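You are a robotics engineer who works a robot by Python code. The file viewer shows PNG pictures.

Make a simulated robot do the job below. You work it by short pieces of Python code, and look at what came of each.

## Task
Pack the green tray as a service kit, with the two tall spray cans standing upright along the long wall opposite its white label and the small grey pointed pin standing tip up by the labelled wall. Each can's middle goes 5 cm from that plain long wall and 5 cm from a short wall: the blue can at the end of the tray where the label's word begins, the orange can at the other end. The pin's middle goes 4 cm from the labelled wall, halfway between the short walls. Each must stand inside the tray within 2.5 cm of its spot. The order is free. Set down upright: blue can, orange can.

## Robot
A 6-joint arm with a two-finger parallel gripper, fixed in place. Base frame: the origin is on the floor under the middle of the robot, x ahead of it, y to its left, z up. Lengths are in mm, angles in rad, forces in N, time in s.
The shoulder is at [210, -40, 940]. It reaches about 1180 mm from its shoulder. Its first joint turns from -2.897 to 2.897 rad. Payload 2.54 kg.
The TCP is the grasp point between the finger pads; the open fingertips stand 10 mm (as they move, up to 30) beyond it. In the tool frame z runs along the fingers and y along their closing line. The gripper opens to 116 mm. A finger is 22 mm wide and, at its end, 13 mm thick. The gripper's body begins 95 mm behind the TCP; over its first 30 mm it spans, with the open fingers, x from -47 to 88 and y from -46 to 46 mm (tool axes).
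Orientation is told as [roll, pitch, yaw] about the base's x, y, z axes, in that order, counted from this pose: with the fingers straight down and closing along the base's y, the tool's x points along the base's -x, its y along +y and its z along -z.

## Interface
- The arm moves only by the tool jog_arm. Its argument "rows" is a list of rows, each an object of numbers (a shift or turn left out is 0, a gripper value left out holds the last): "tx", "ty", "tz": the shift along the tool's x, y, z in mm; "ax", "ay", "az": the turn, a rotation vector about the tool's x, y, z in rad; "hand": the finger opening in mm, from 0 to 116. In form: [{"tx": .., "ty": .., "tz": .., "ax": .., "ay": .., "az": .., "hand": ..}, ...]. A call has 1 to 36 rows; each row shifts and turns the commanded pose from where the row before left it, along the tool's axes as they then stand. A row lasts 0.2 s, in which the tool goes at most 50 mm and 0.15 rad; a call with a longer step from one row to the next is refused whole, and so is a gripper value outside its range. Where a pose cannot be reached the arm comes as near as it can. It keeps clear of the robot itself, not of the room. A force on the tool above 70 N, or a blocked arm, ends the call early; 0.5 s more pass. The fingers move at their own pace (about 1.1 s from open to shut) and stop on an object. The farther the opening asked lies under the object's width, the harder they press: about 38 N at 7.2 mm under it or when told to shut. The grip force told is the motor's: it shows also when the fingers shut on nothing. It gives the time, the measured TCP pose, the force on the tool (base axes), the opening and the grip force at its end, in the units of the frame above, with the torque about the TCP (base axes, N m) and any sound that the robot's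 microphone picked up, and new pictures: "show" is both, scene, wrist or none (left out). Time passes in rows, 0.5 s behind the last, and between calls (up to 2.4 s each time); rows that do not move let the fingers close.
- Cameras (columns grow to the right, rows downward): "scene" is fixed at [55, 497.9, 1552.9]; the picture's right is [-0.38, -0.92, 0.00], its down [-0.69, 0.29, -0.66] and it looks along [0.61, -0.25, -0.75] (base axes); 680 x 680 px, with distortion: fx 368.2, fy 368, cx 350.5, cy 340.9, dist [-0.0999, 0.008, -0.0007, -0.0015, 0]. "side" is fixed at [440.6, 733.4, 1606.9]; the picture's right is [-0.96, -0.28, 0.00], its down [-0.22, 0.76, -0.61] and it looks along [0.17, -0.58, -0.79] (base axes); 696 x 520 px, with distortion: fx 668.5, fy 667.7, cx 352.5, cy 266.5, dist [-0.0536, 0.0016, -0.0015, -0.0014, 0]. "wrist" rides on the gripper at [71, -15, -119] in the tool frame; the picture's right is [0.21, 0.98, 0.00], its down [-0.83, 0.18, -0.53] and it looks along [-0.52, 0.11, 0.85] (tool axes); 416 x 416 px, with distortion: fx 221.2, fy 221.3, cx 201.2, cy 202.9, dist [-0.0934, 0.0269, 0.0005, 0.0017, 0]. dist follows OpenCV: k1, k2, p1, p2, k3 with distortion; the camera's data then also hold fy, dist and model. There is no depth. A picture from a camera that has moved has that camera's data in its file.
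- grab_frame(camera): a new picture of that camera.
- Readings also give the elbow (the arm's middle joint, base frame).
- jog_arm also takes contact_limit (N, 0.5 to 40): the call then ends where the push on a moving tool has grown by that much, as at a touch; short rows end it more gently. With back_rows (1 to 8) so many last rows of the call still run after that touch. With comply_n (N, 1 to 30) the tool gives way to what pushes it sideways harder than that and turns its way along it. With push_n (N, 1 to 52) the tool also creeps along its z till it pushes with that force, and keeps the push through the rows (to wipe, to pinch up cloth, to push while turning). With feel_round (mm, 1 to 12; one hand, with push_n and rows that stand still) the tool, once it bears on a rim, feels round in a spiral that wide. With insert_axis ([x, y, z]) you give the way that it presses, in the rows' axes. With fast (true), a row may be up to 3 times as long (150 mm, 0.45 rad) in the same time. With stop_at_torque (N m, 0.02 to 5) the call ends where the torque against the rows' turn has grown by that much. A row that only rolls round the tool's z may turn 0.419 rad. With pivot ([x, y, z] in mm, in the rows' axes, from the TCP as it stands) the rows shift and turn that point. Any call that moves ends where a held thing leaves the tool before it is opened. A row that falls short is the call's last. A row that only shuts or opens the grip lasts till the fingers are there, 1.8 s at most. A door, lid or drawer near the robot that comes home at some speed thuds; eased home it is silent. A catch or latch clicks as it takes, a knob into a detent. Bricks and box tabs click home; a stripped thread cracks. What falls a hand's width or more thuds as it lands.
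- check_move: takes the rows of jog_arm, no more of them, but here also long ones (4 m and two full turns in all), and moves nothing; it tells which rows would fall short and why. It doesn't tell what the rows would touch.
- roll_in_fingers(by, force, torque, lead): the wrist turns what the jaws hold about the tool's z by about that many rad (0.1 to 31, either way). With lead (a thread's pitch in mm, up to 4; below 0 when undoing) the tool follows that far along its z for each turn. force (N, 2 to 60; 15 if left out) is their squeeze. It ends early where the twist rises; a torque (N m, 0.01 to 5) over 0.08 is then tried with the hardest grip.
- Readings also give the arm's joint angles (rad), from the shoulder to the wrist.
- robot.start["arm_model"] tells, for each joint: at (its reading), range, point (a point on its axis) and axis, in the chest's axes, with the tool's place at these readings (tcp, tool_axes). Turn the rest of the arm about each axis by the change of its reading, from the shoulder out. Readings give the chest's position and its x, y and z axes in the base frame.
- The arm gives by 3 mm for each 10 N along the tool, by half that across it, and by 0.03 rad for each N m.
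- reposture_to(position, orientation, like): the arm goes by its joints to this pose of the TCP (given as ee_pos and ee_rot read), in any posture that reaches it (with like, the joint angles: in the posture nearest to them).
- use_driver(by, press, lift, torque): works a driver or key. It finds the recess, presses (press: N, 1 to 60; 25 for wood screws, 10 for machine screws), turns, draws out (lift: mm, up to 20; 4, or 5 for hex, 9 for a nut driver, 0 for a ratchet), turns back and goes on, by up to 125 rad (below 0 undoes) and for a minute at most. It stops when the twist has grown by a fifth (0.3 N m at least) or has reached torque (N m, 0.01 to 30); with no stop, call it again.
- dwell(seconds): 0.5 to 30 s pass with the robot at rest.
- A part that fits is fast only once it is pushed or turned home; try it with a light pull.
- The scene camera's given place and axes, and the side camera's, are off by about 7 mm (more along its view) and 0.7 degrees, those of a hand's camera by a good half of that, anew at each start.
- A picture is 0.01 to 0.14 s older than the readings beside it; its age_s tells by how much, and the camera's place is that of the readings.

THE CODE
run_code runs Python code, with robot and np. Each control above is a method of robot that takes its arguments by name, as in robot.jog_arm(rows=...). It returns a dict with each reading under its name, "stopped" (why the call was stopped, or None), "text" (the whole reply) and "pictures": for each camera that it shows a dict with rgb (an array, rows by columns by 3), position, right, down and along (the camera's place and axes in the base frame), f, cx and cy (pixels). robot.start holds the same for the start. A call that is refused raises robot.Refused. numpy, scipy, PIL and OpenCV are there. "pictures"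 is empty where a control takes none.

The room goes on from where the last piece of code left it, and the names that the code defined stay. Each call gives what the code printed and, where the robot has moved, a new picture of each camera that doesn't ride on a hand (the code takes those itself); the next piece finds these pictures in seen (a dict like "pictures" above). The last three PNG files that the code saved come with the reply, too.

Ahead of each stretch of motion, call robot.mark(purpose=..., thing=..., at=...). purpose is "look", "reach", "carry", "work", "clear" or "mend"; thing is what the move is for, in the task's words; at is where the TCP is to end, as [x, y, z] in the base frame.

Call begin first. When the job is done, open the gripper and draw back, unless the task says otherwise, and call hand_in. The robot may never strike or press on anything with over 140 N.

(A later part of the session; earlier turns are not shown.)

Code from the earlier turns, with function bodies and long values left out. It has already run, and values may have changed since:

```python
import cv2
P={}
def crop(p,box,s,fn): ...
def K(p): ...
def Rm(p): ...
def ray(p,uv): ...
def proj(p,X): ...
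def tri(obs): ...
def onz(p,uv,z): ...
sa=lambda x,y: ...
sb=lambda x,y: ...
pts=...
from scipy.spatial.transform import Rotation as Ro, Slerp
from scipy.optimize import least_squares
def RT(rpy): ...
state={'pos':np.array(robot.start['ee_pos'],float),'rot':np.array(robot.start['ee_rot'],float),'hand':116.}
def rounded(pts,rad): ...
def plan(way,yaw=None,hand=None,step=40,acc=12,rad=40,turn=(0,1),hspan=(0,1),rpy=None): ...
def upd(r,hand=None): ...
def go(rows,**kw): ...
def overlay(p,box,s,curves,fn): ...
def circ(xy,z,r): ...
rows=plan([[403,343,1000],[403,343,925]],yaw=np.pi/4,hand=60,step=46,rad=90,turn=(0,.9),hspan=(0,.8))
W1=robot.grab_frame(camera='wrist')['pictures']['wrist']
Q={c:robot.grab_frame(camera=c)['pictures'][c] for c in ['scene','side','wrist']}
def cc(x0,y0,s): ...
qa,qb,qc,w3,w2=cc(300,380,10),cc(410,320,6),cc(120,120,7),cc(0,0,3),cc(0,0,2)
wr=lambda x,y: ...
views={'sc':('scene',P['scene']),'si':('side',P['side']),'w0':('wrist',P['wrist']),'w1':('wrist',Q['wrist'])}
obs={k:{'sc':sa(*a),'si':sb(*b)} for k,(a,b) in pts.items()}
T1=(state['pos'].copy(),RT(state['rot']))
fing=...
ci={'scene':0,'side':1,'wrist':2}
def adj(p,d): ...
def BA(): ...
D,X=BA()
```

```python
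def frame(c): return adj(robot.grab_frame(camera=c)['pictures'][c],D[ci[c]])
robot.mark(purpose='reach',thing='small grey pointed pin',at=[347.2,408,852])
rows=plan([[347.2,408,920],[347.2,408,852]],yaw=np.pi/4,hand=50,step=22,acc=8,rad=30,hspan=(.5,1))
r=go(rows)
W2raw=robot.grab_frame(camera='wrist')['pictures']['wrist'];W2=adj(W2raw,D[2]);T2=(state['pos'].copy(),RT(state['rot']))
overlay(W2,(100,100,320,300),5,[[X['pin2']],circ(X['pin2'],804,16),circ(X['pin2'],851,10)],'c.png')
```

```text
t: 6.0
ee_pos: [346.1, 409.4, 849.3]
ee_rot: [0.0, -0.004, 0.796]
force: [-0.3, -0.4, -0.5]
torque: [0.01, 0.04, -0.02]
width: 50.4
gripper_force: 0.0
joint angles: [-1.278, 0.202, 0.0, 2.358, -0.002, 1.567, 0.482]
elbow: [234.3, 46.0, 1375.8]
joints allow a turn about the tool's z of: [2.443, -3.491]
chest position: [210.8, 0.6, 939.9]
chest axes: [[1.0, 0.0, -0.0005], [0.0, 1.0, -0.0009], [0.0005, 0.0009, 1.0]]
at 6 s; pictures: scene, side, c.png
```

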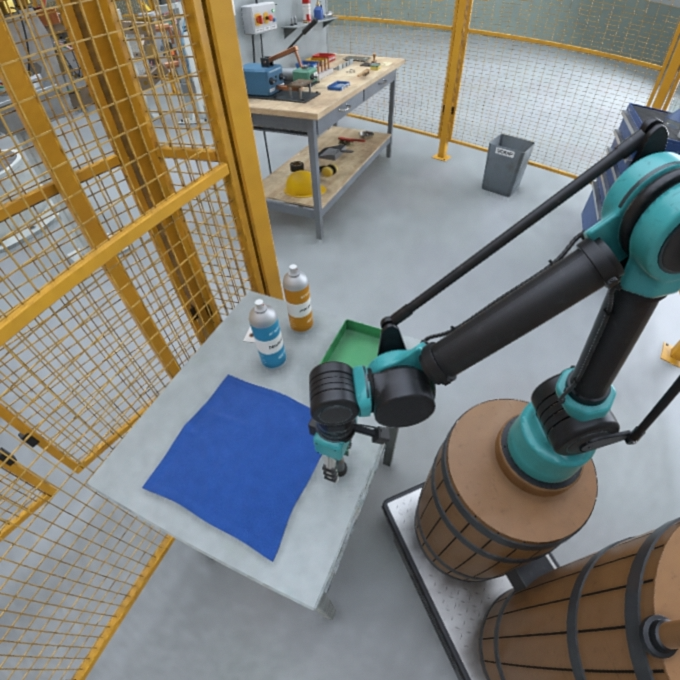

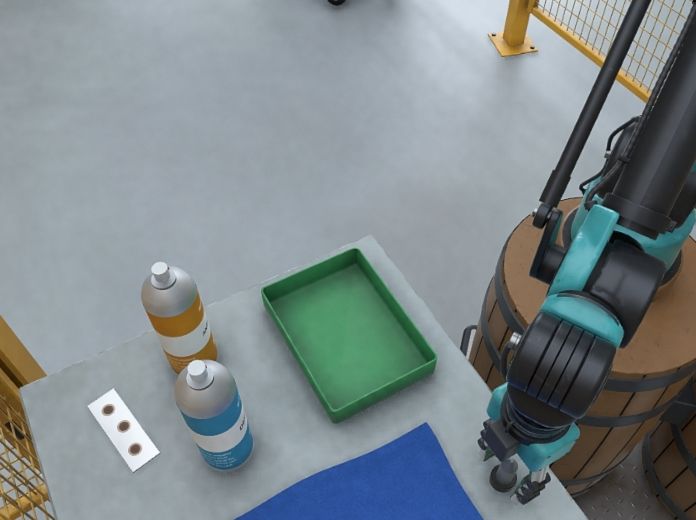

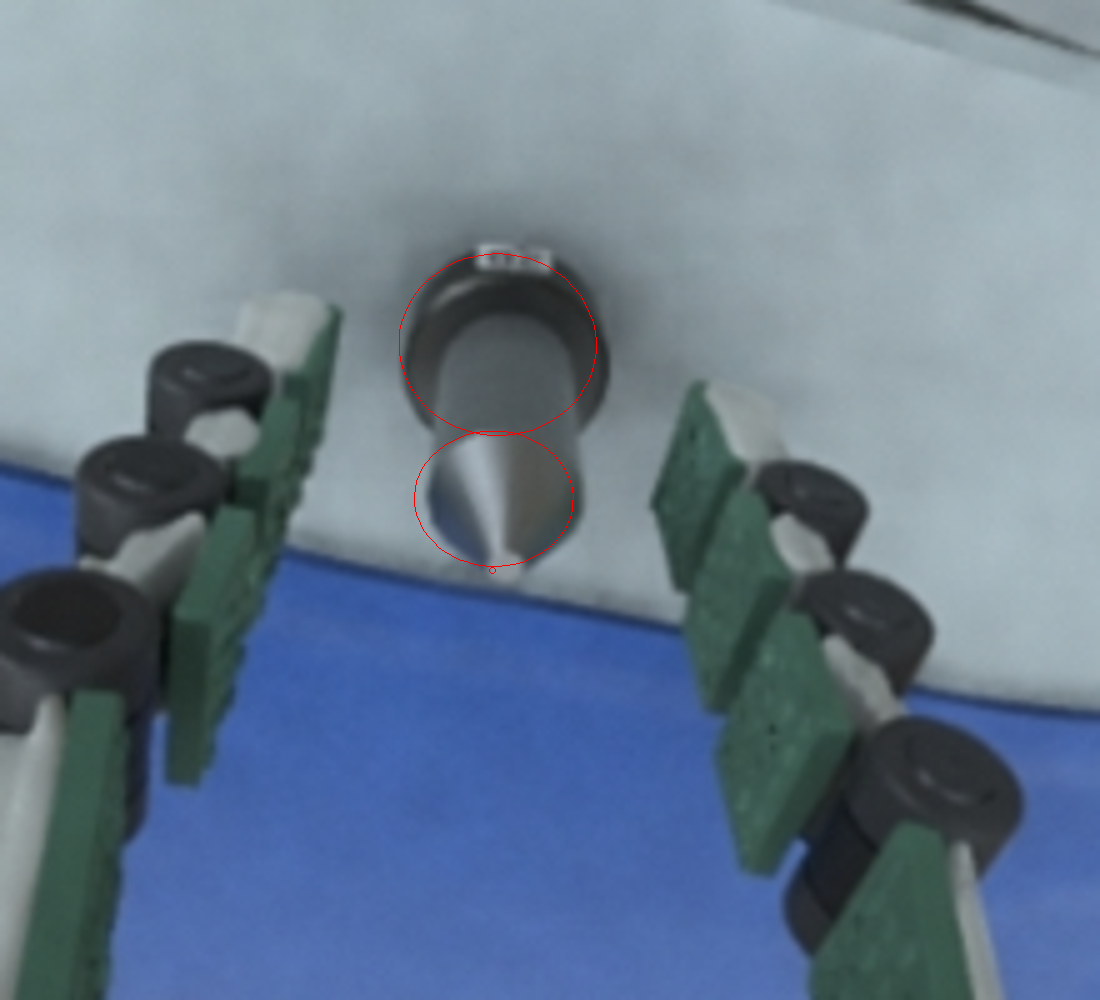

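```python
r=go([{'hand':12.}])
W=frame('wrist');overlay(W,(100,100,320,300),4,[],'c.png')
S=frame('side')
cs=np.array([X[k][:2] for k in ['rim far-plain','rim far-label','rim near-label','rim near-plain']])
ctr=cs.mean(0);u=cs[2]+cs[3]-cs[0]-cs[1];u/=np.linalg.norm(u);v=np.array([u[1],-u[0]])
def rect(a,b,z): return np.array([np.r_[ctr+i*a*u+j*b*v,z] for i,j in [(1,1),(1,-1),(-1,-1),(-1,1),(1,1)]])
spot={'pin':ctr-35*v,'blue':ctr+25*v+55*u,'orange':ctr+25*v-55*u};print(ctr,u,v,spot)
overlay(S,(250,235,450,435),6,[rect(105,75,840),rect(105,75,807),circ(spot['pin'],807,16),circ(spot['blue'],807,33),circ(spot['orange'],807,33)],'b.png')
```

```text
t: 6.9
ee_pos: [346.2, 409.1, 849.1]
ee_rot: [0.0, -0.003, 0.796]
force: [-0.4, -0.2, 0.7]
mean force: [0.1, 0.02, 0.01]
torque: [-0.02, 0.0, 0.0]
width: 19.5
gripper_force: 24.8
joint angles: [-1.278, 0.204, 0.0, 2.36, -0.002, 1.567, 0.482]
elbow: [234.3, 46.0, 1375.8]
joints allow a turn about the tool's z of: [2.443, -3.491]
chest position: [210.8, 0.5, 939.9]
chest axes: [[1.0, 0.0, -0.0005], [0.0, 1.0, -0.0009], [0.0005, 0.0009, 1.0]]
[585.50650542 261.70622967] [-0.70499356  0.70921371] [0.70921371 0.70499356] {'pin': array([560.68402568, 237.03145511]), 'blue': array([564.46220237, 318.33782252]), 'orange': array([642.01149383, 240.32431476])}
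at 7 s; pictures: scene, side, c.png, b.png
```

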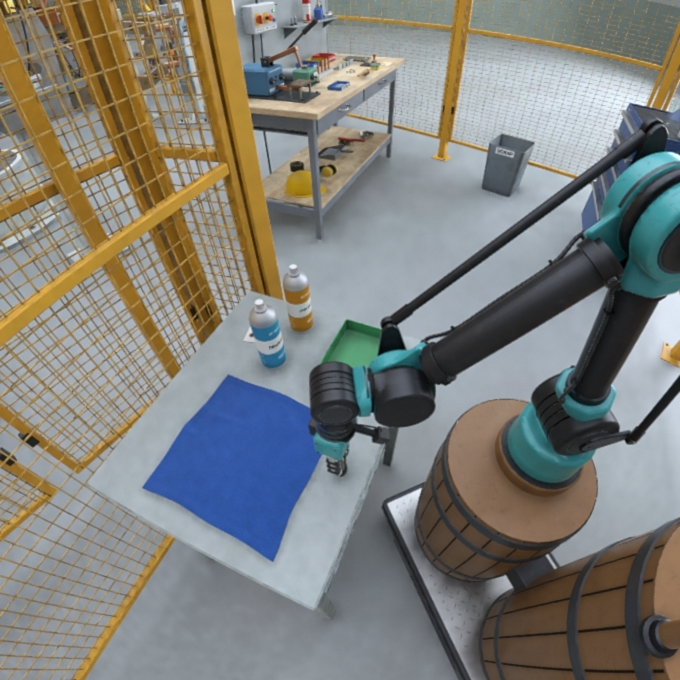

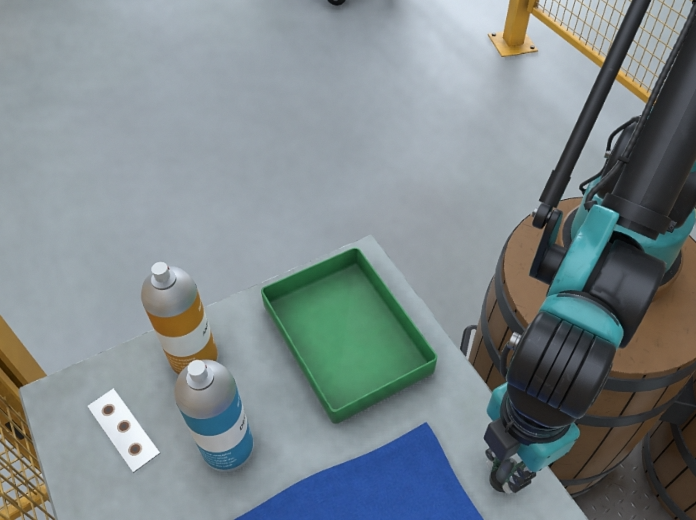

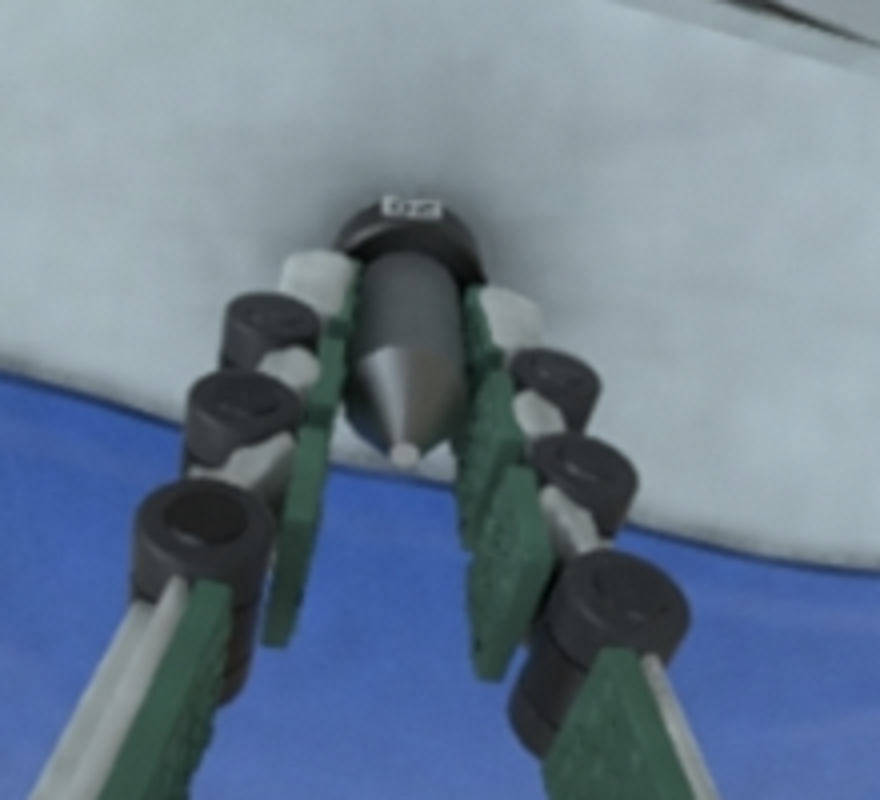

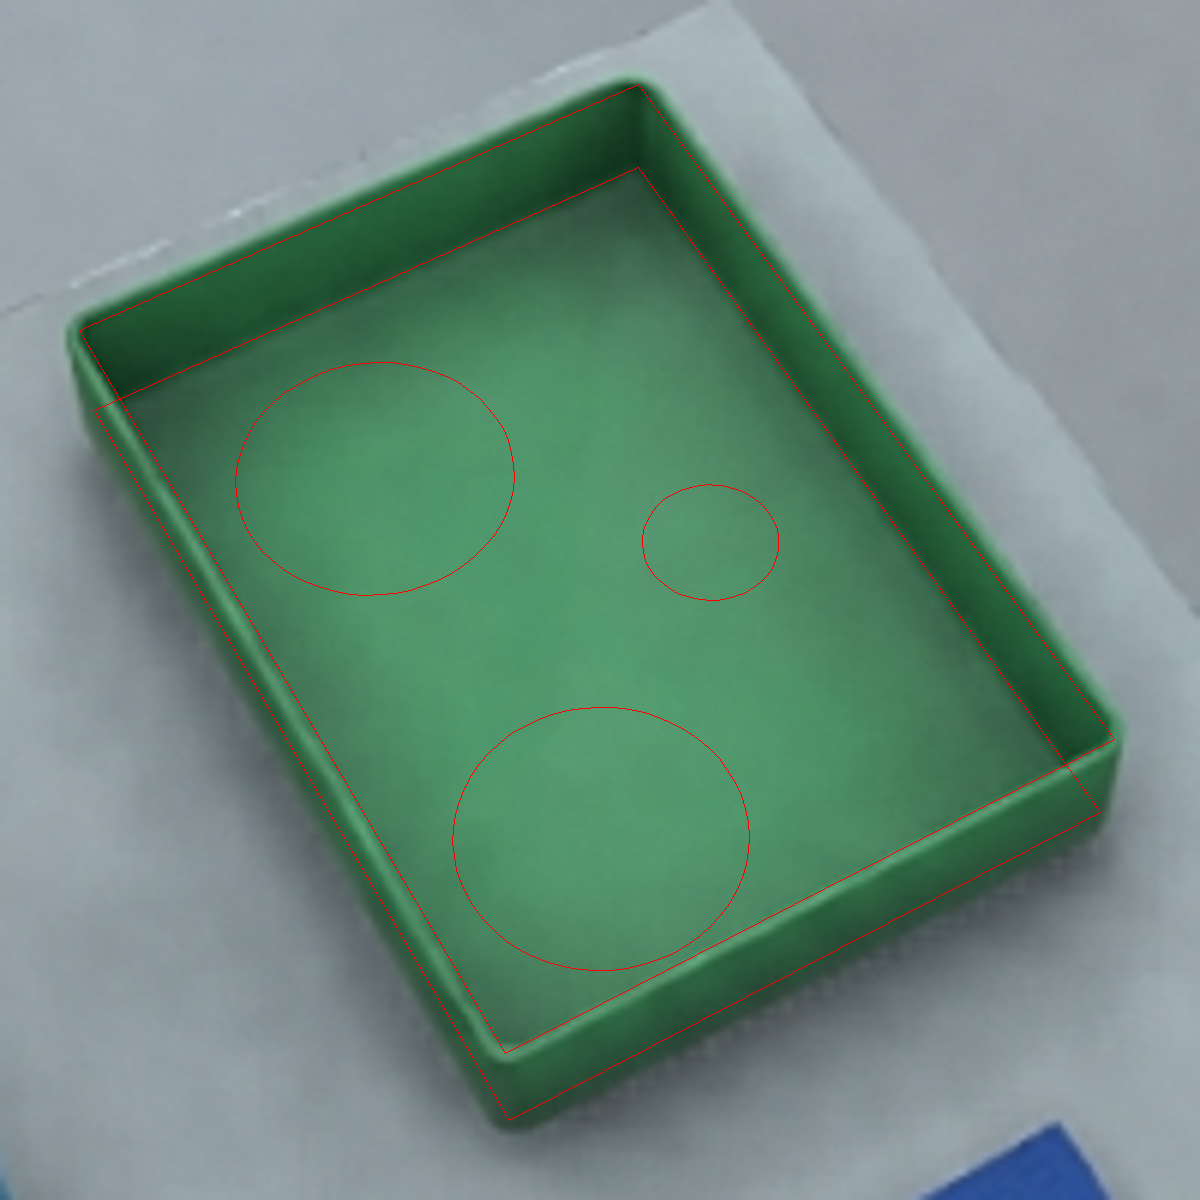

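```python
sp=spot['pin']
robot.mark(purpose='carry',thing='small grey pointed pin',at=[sp[0],sp[1],852])
p=state['pos']
rows=plan([[p[0],p[1],928],[sp[0],sp[1],928],[sp[0],sp[1],864]],yaw=0.785,step=38,acc=10,rad=45)
r=go(rows)
W=frame('wrist');overlay(W,(0,0,416,416),3,[rect(105,75,840),rect(105,75,807),circ(sp,807,16)],'c.png')
```

```text
t: 10.1
ee_pos: [559.8, 233.0, 867.1]
ee_rot: [-0.002, 0.002, 0.777]
force: [0.0, 0.0, -2.0]
torque: [0.02, 0.01, -0.02]
width: 19.5
gripper_force: 37.6
joint angles: [-0.665, 0.12, 0.0, 2.318, -0.002, 1.571, -0.113]
elbow: [250.1, -5.4, 1381.4]
joints allow a turn about the tool's z of: [2.967, -2.793]
chest position: [211.0, 0.1, 939.9]
chest axes: [[1.0, -0.0001, -0.0007], [0.0001, 1.0, -0.0004], [0.0007, 0.0004, 1.0]]
at 10 s; pictures: scene, side, c.png
```

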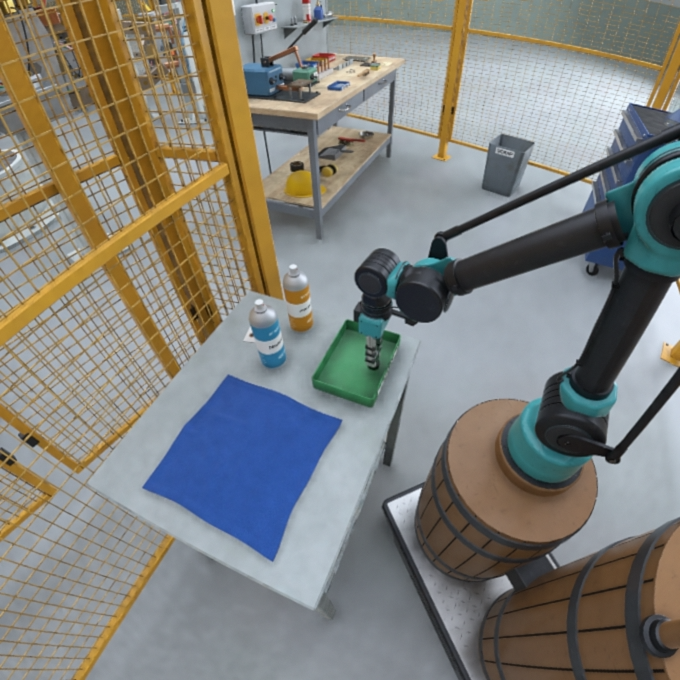

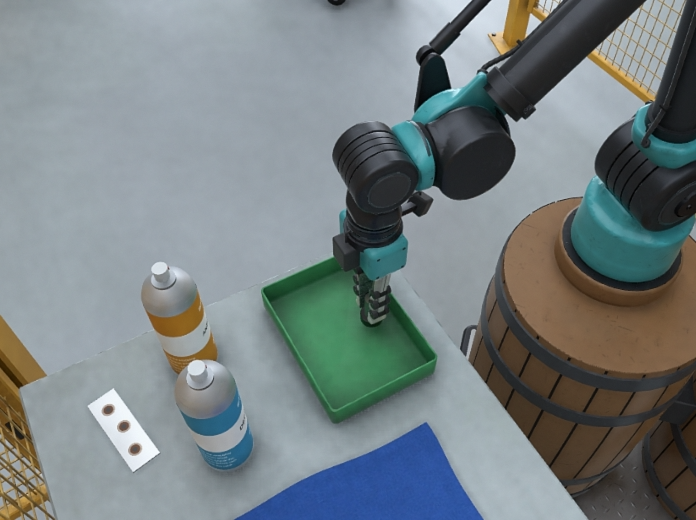

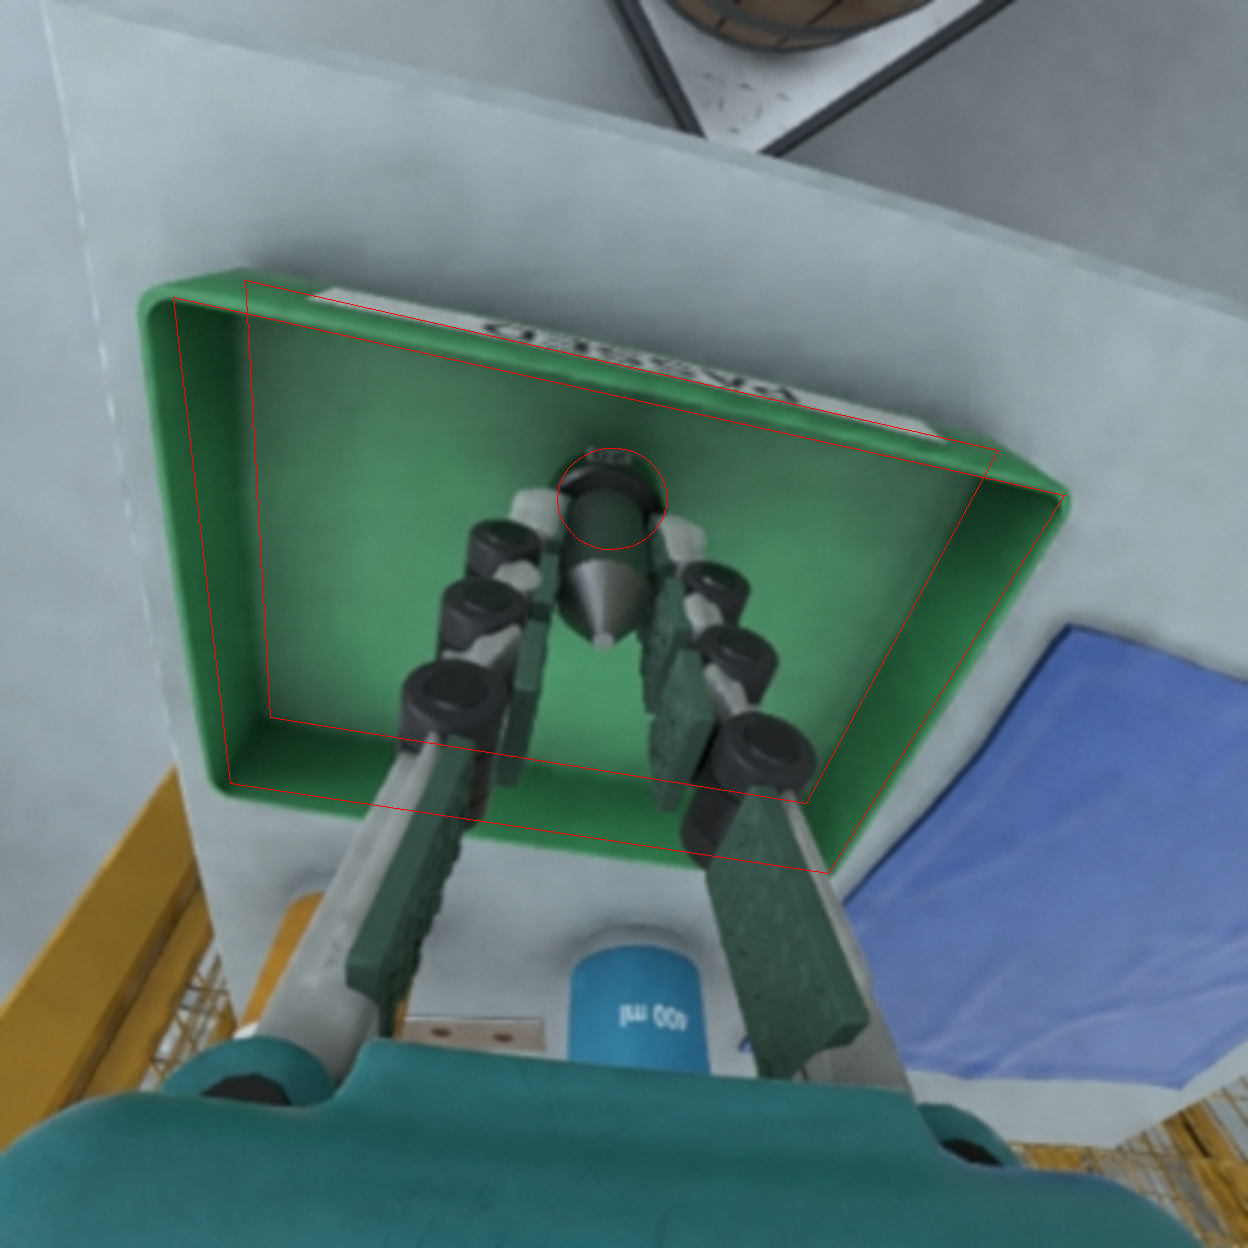

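```python
W3=W
for uv in [(153,300),(1060,493),(224,790),(828,872)]:
    q=onz(W3,w3(*uv),840)[:2]-ctr;print(round(q@u,1),round(q@v,1))
rows=[{'tx':-1.2,'tz':4.5},{'tx':-1.2,'tz':4.5}]+[{'tz':2.}]*7
r=go(rows,contact_limit=3)
W=frame('wrist');overlay(W,(100,100,320,300),4,[circ(sp,807,16)],'c.png')
```

```text
-109.6 -73.8
103.4 -75.3
-107.5 78.7
104.2 74.0
t: 11.8
ee_pos: [561.6, 237.4, 853.6]
ee_rot: [-0.002, 0.002, 0.777]
force: [0.5, 0.7, -2.2]
torque: [-0.01, -0.01, 0.01]
width: 19.5
gripper_force: 38.1
joint angles: [-0.668, 0.155, 0.0, 2.358, -0.002, 1.571, -0.11]
elbow: [266.5, 2.4, 1380.2]
joints allow a turn about the tool's z of: [2.967, -2.793]
chest position: [211.0, 0.1, 939.8]
chest axes: [[1.0, 0.0, -0.0007], [0.0, 1.0, -0.0004], [0.0007, 0.0004, 1.0]]
stopped in row 6: the force on the tool changed by as much as was asked; the commanded pose now lies on the row's line, as far along as the tool got
at 12 s; pictures: scene, side, c.png
```

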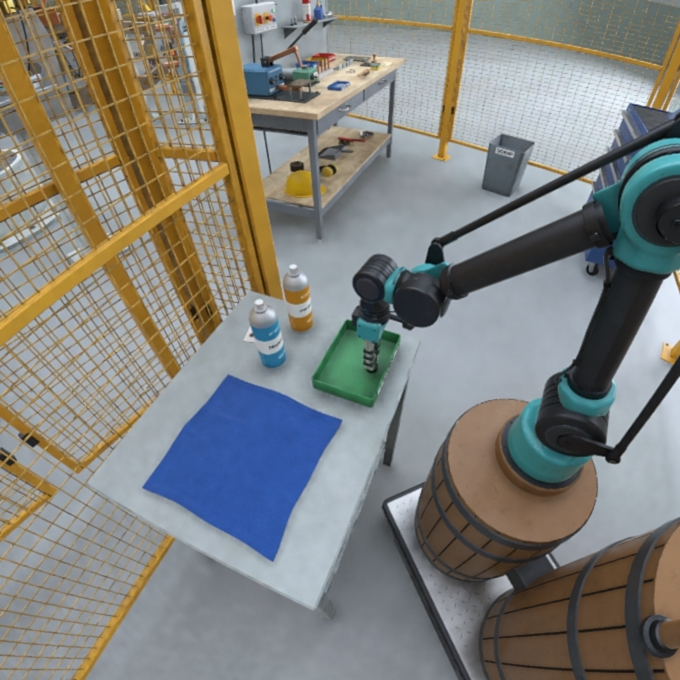

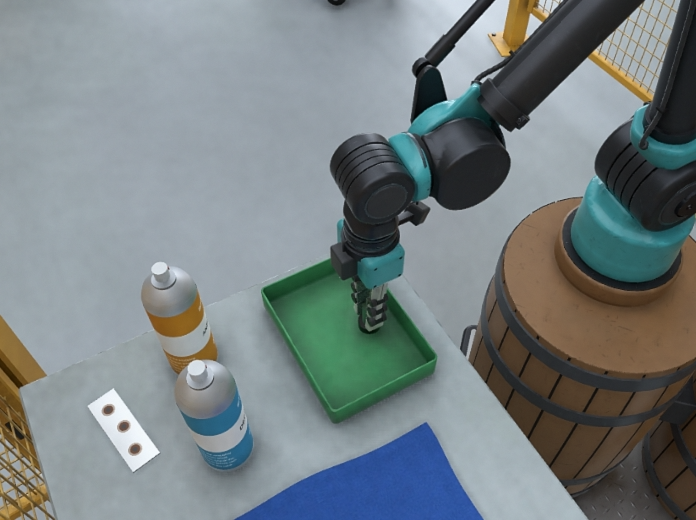

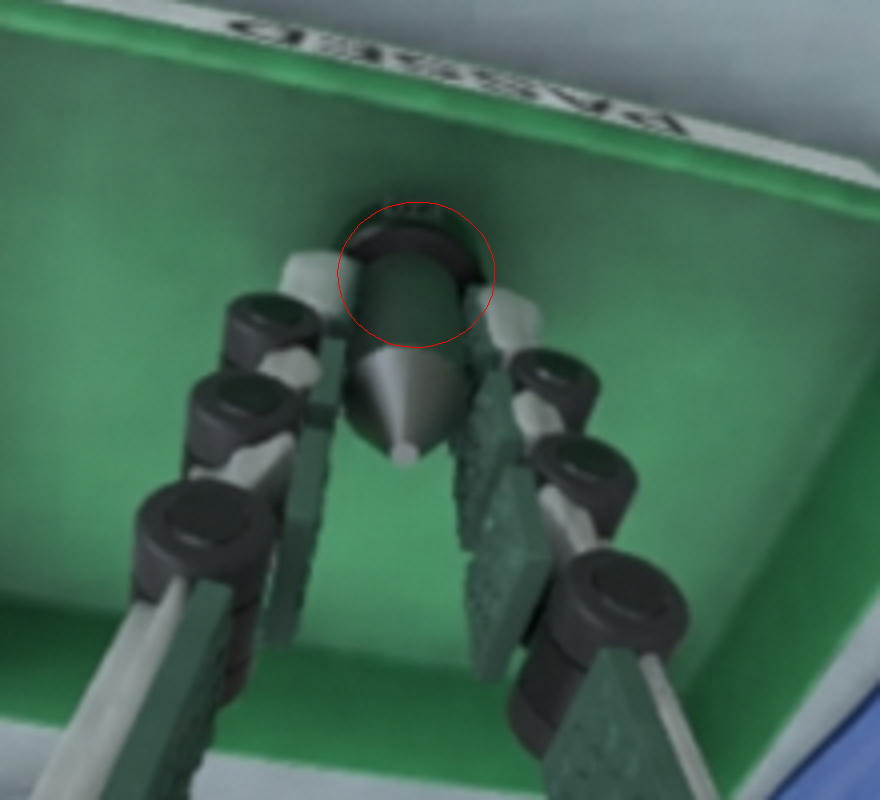

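```python
ctr=ctr-1.5*u
spot={'pin':ctr-35*v,'blue':ctr+25*v+55*u,'orange':ctr+25*v-55*u}
p=state['pos'].copy();B=X['blue top']
robot.mark(purpose='clear',thing='small grey pointed pin',at=list(p))
r=go([{'hand':46.}])
robot.mark(purpose='reach',thing='blue can',at=[B[0],B[1],936])
rows=plan([[p[0],p[1],1072],[B[0],B[1],1072],[B[0],B[1],1045]],yaw=0,hand=102,step=42,acc=12,rad=[135,25],turn=(.15,.9),hspan=(.12,.7))
print(robot.check_move(rows=rows)['text'])
r=go(rows)
W4raw=robot.grab_frame(camera='wrist')['pictures']['wrist'];W=adj(W4raw,D[2])
def can(c,dz=0): return [circ(c,804+dz,33),circ(c,959+dz,33),circ(c,1010+dz,9)]
overlay(W,(0,0,416,416),3,can(B)+can(X['orange top'])+[rect(105,75,840)],'c.png')
```

```text
t: 12.8
ee_pos: [561.6, 237.6, 853.4]
ee_rot: [-0.002, 0.002, 0.777]
force: [0.4, 0.1, 0.2]
mean force: [0.26, -0.23, -0.32]
torque: [-0.01, -0.01, 0.02]
width: 45.6
gripper_force: 0.1
joint angles: [-0.668, 0.157, 0.0, 2.36, -0.002, 1.573, -0.11]
elbow: [266.5, 2.4, 1380.2]
joints allow a turn about the tool's z of: [2.967, -2.793]
chest position: [210.9, 0.1, 939.9]
chest axes: [[1.0, 0.0, -0.0007], [0.0, 1.0, -0.0004], [0.0007, 0.0004, 1.0]]
every row is in reach
t: 16.5
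ee_pos: [684.6, 455.5, 1045.1]
ee_rot: [0.003, 0.0, 0.006]
force: [-0.9, 0.5, 0.6]
torque: [0.0, 0.0, 0.0]
width: 102.0
gripper_force: 0.1
joint angles: [-0.806, 0.447, 0.0, 1.698, 0.002, 1.567, 0.801]
elbow: [344.6, 98.4, 1342.0]
joints allow a turn about the tool's z of: [2.094, -3.665]
chest position: [211.1, 0.7, 939.8]
chest axes: [[1.0, 0.0, -0.0008], [0.0, 1.0, -0.0011], [0.0008, 0.0011, 1.0]]
at 17 s; pictures: scene, side, c.png
```

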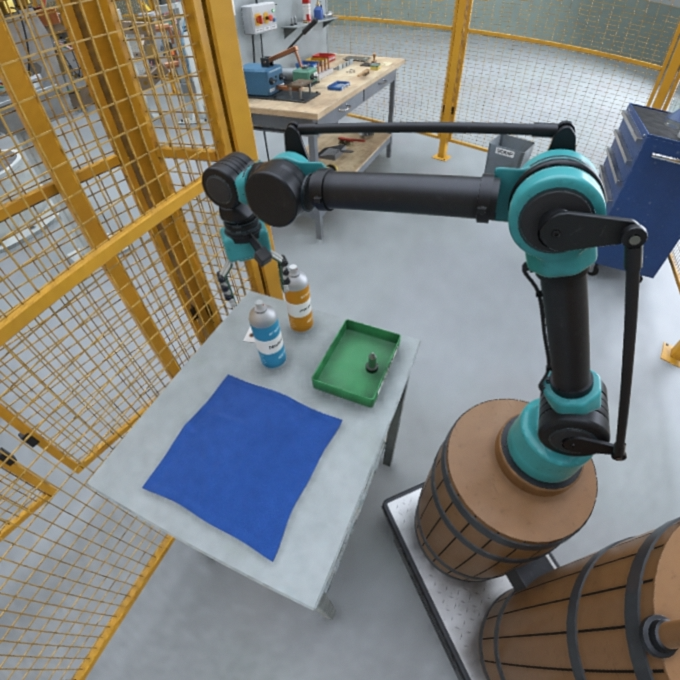

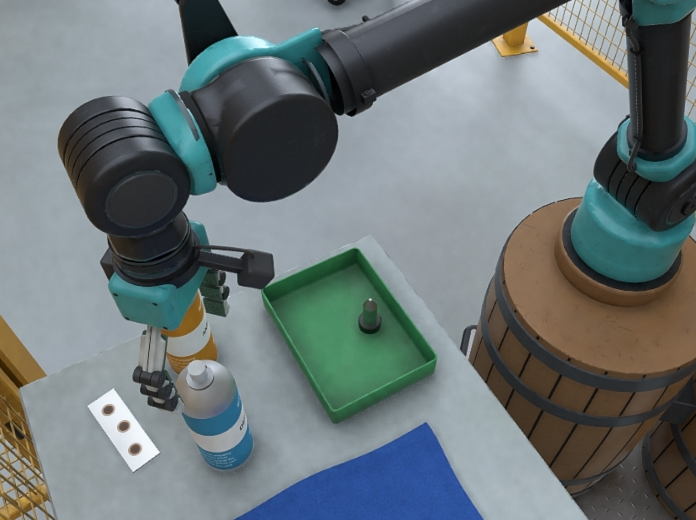

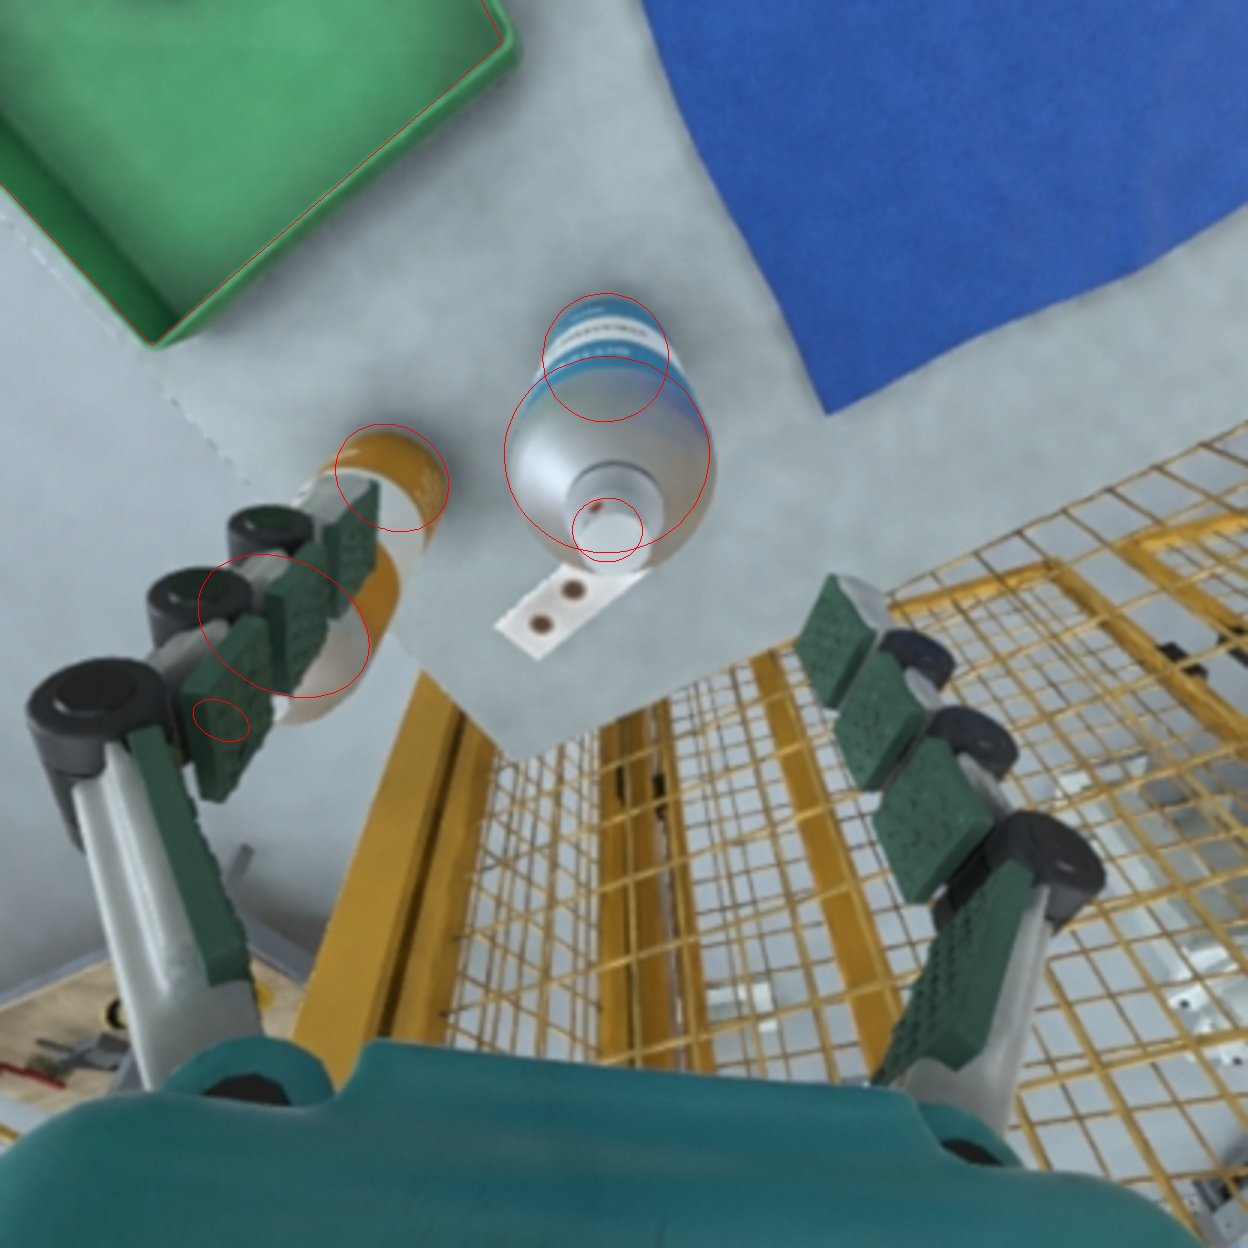

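```python
views['w4']=('wrist',W4raw);views['w2']=('wrist',W2raw)
obs['blue top']['w4']=w3(614,543);obs['cloth2']['w4']=w3(828,415);obs['rim far-plain']['w4']=w3(155,346);obs['rim near-plain']['w4']=w3(508,42);obs['card']['w4']=w3(494,627)
obs['pin2']['w2']=cc(100,100,5)(506,566)
del obs['table corner']
D,X=BA()
print(onz(adj(W4raw,D[2]),w3(614,543),X['blue top'][2]))
```

```text
[[-2.1302  0.1477 -1.9692  0.0007  0.0037 -0.0065]
 [-1.9616 -1.2777  1.0805 -0.002  -0.002  -0.0097]
 [-0.7479 -1.0355 -1.6916  0.006   0.0005  0.0047]] [24.93622826 10.33964418] 13.079045184928663 2.9858219073215273
rim far-plain [715.  239.9 840.2]
rim far-label [606.5 136.2 844.5]
rim near-label [458.1 283.2 841.7]
rim near-plain [565.4 390.4 839.4]
orange top [ 777.4  352.9 1011.6]
blue top [ 685.6  458.8 1011.8]
pin tip [404.3 346.6 865.7]
cloth [452.3 359.  806.5]
pin2 [346.4 408.9 864.3]
cloth2 [684.3 579.9 806.7]
cloth3 [226.8 586.3 806.2]
card [866.  422.6 802.5]
[ 685.73119877  458.82097356 1011.78332364]
at 17 s; pictures: none, as the robot has not moved
```

```python
B=X['blue top'];O=X['orange top']
robot.mark(purpose='reach',thing='blue can',at=[B[0],B[1],939])
rows=plan([[B[0],B[1]-1,939]],yaw=0,step=28,acc=9)
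r=go(rows)
W=frame('wrist');overlay(W,(0,0,416,416),3,can(B,2),'c.png')
```

```text
t: 18.1
ee_pos: [685.2, 458.1, 937.7]
ee_rot: [-0.004, 0.004, -0.001]
force: [0.2, 0.2, 1.1]
torque: [-0.03, -0.03, 0.01]
width: 102.0
gripper_force: 0.1
joint angles: [-0.81, 0.517, 0.0, 1.939, -0.002, 1.576, 0.812]
elbow: [362.6, 120.2, 1327.1]
joints allow a turn about the tool's z of: [2.094, -3.665]
chest position: [212.0, 1.4, 940.0]
chest axes: [[1.0, 0.0, -0.0008], [0.0, 1.0, -0.0012], [0.0008, 0.0012, 1.0]]
at 18 s; pictures: scene, side, c.png
```

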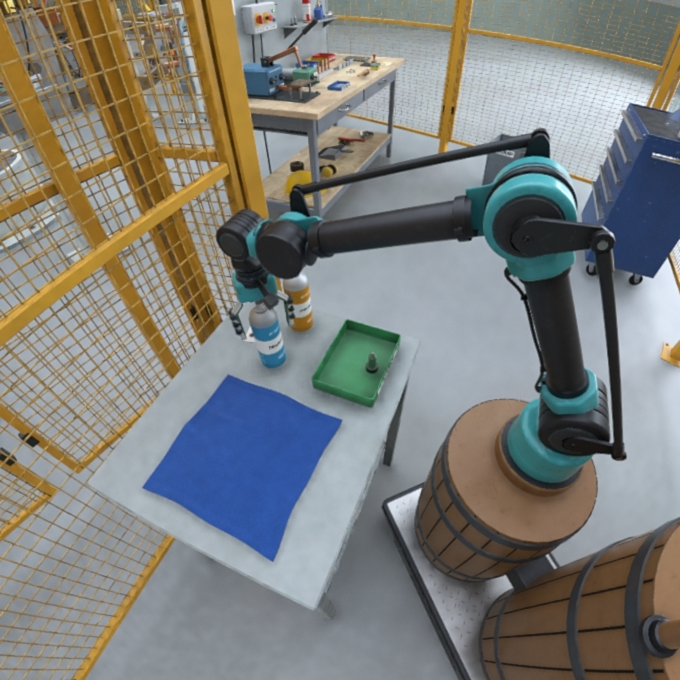

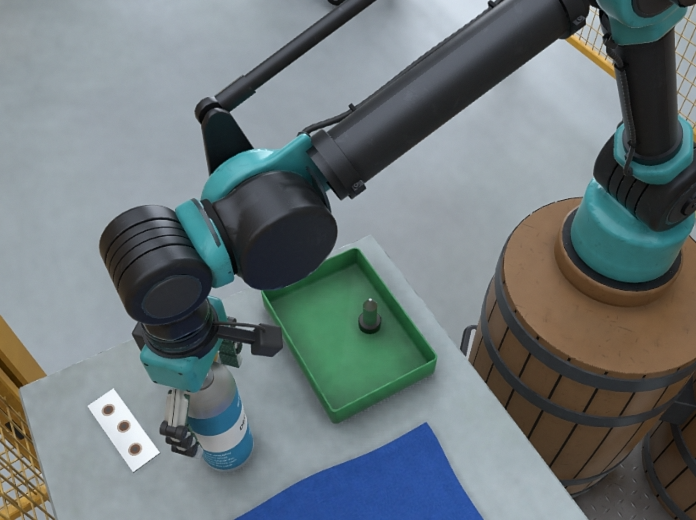

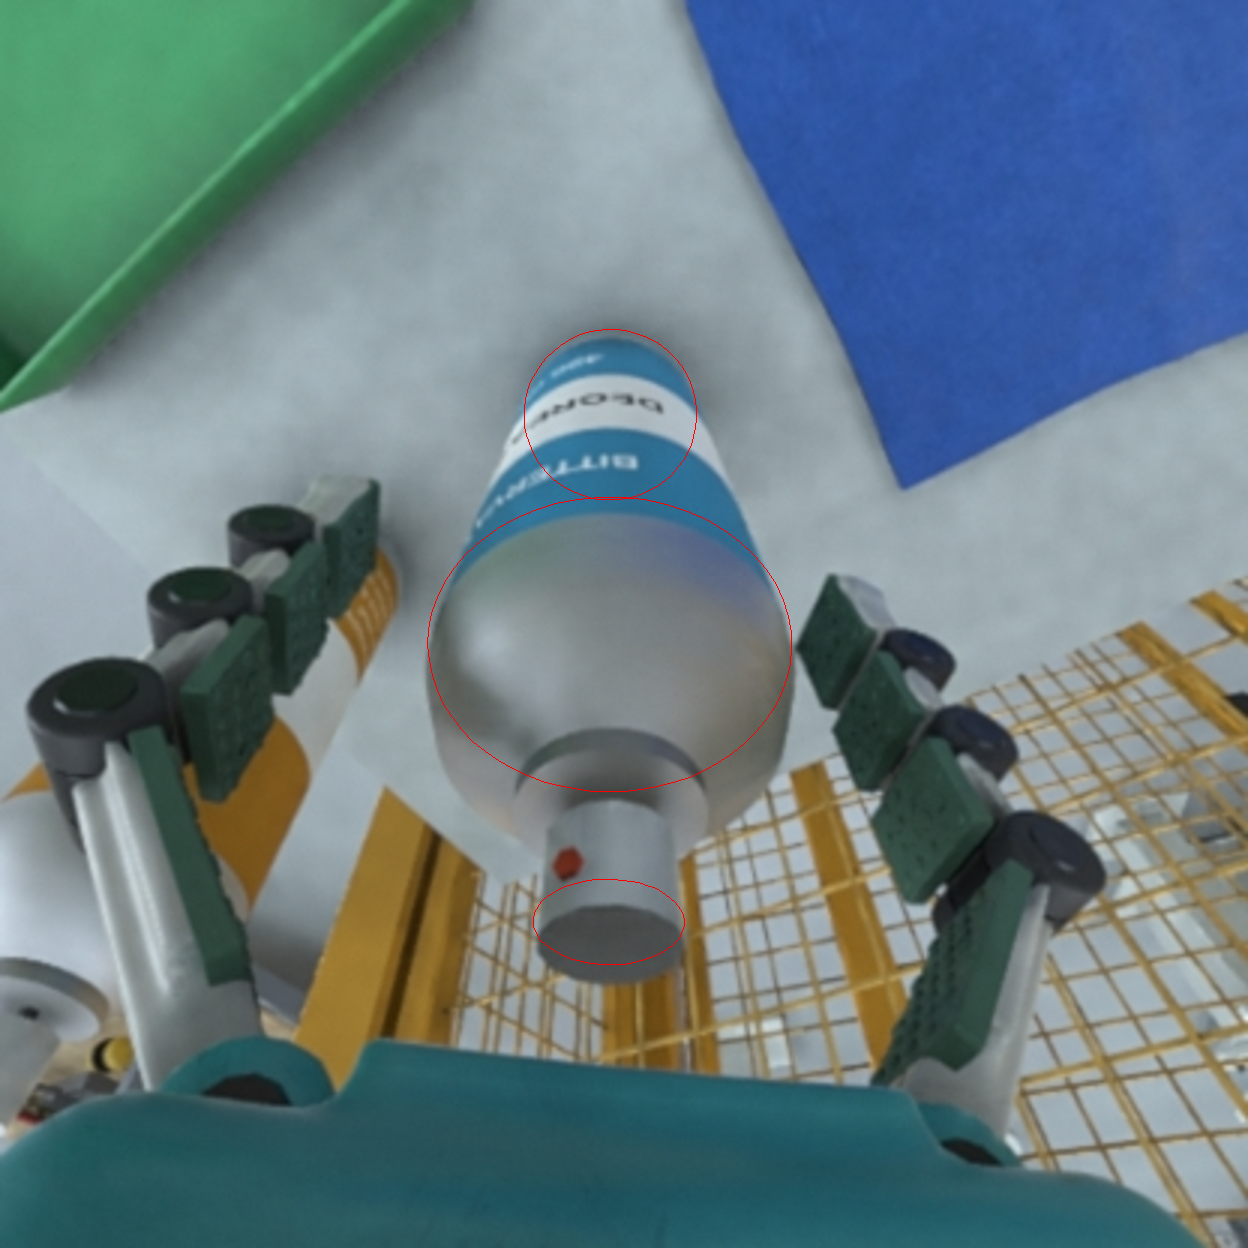

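```python
r=go([{'hand':57.}])
W=frame('wrist');overlay(W,(0,0,416,416),2,can(B,2),'c.png');Wg=W
```

```text
t: 19.4
ee_pos: [685.0, 458.4, 938.8]
ee_rot: [-0.004, 0.006, -0.001]
force: [-1.9, 0.8, 3.6]
mean force: [0.03, 0.46, 0.37]
torque: [0.0, -0.07, -0.01]
width: 63.9
gripper_force: 35.9
joint angles: [-0.81, 0.515, 0.0, 1.939, 0.0, 1.576, 0.812]
elbow: [362.6, 120.2, 1327.1]
joints allow a turn about the tool's z of: [2.094, -3.665]
chest position: [211.9, 1.4, 940.1]
chest axes: [[1.0, 0.0, -0.0007], [0.0, 1.0, -0.0011], [0.0007, 0.0011, 1.0]]
at 19 s; pictures: scene, side, c.png
```

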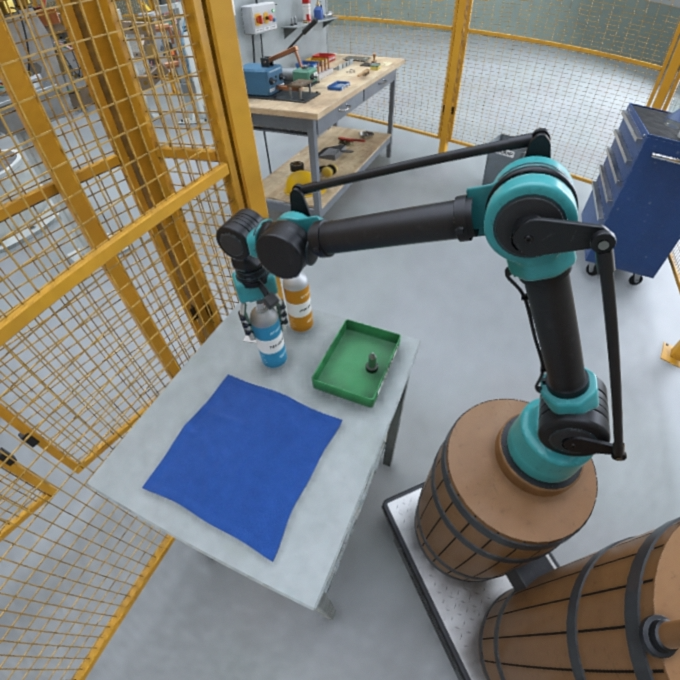

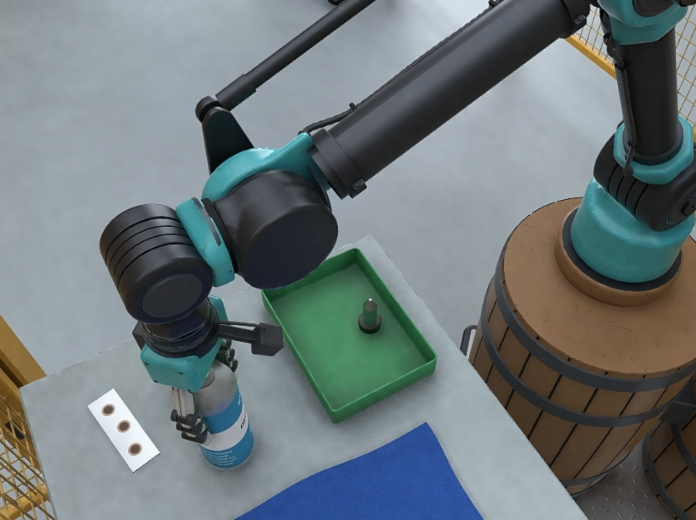

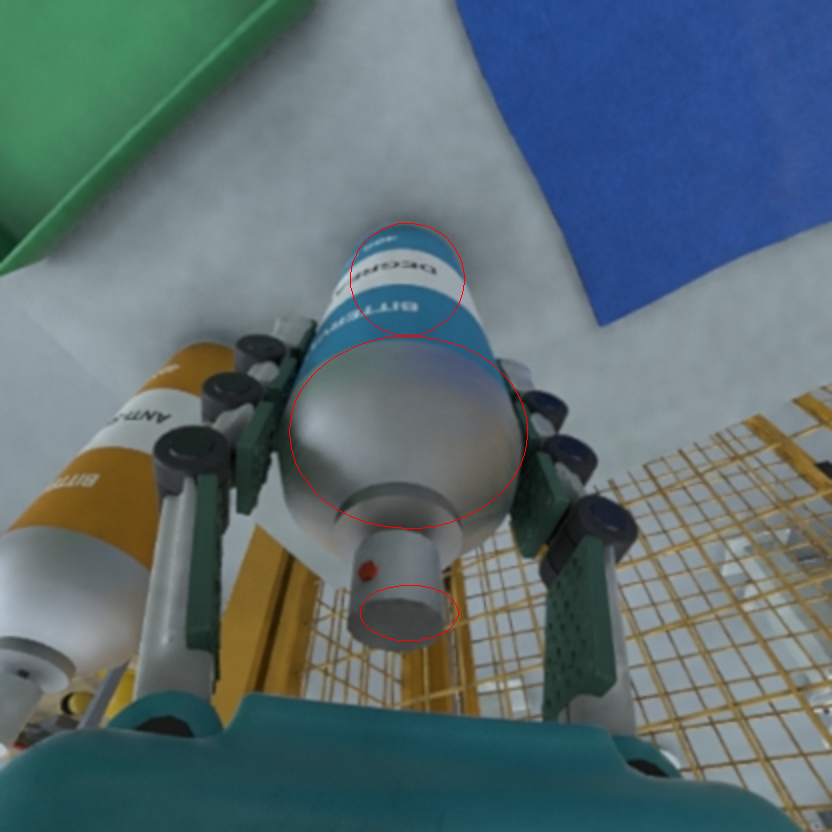

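```python
ctr=ctr+np.array([.6,.6])
spot={'pin':ctr-35*v,'blue':ctr+25*v+55*u,'orange':ctr+25*v-55*u};print(spot)
sp=spot['blue']-[1.5,0];p=state['pos'].copy()
robot.mark(purpose='carry',thing='blue can',at=[sp[0],sp[1],942])
rows=plan([[p[0],p[1],1012],[sp[0],sp[1],1012],[sp[0],sp[1],984]],step=30,acc=8,rad=[40,26])
r=go(rows)
W=frame('wrist');overlay(W,(0,0,416,416),2,can(state['pos'][:2]+[1.5,0],state['pos'][2]-937)+[rect(105,75,840)],'c.png')
S=frame('side');overlay(S,(230,235,450,435),5,[rect(105,75,840),circ(spot['blue'],809,33),circ(spot['blue'],state['pos'][2]-133,33)],'b.png')
```

```text
{'pin': array([562.34151602, 236.56763455]), 'blue': array([566.1196927 , 317.87400196]), 'orange': array([643.66898417, 239.8604942 ])}
t: 22.7
ee_pos: [562.9, 317.7, 981.4]
ee_rot: [-0.003, 0.002, -0.001]
force: [-0.7, 0.3, -3.3]
torque: [-0.02, -0.01, -0.01]
width: 63.9
gripper_force: 36.9
joint angles: [-0.794, 0.087, 0.0, 1.972, 0.0, 1.574, 0.796]
elbow: [236.4, -11.7, 1383.1]
joints allow a turn about the tool's z of: [2.094, -3.665]
chest position: [211.9, 0.1, 940.5]
chest axes: [[1.0, 0.0, -0.0008], [0.0, 1.0, -0.0007], [0.0008, 0.0007, 1.0]]
at 23 s; pictures: scene, side, c.png, b.png
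```

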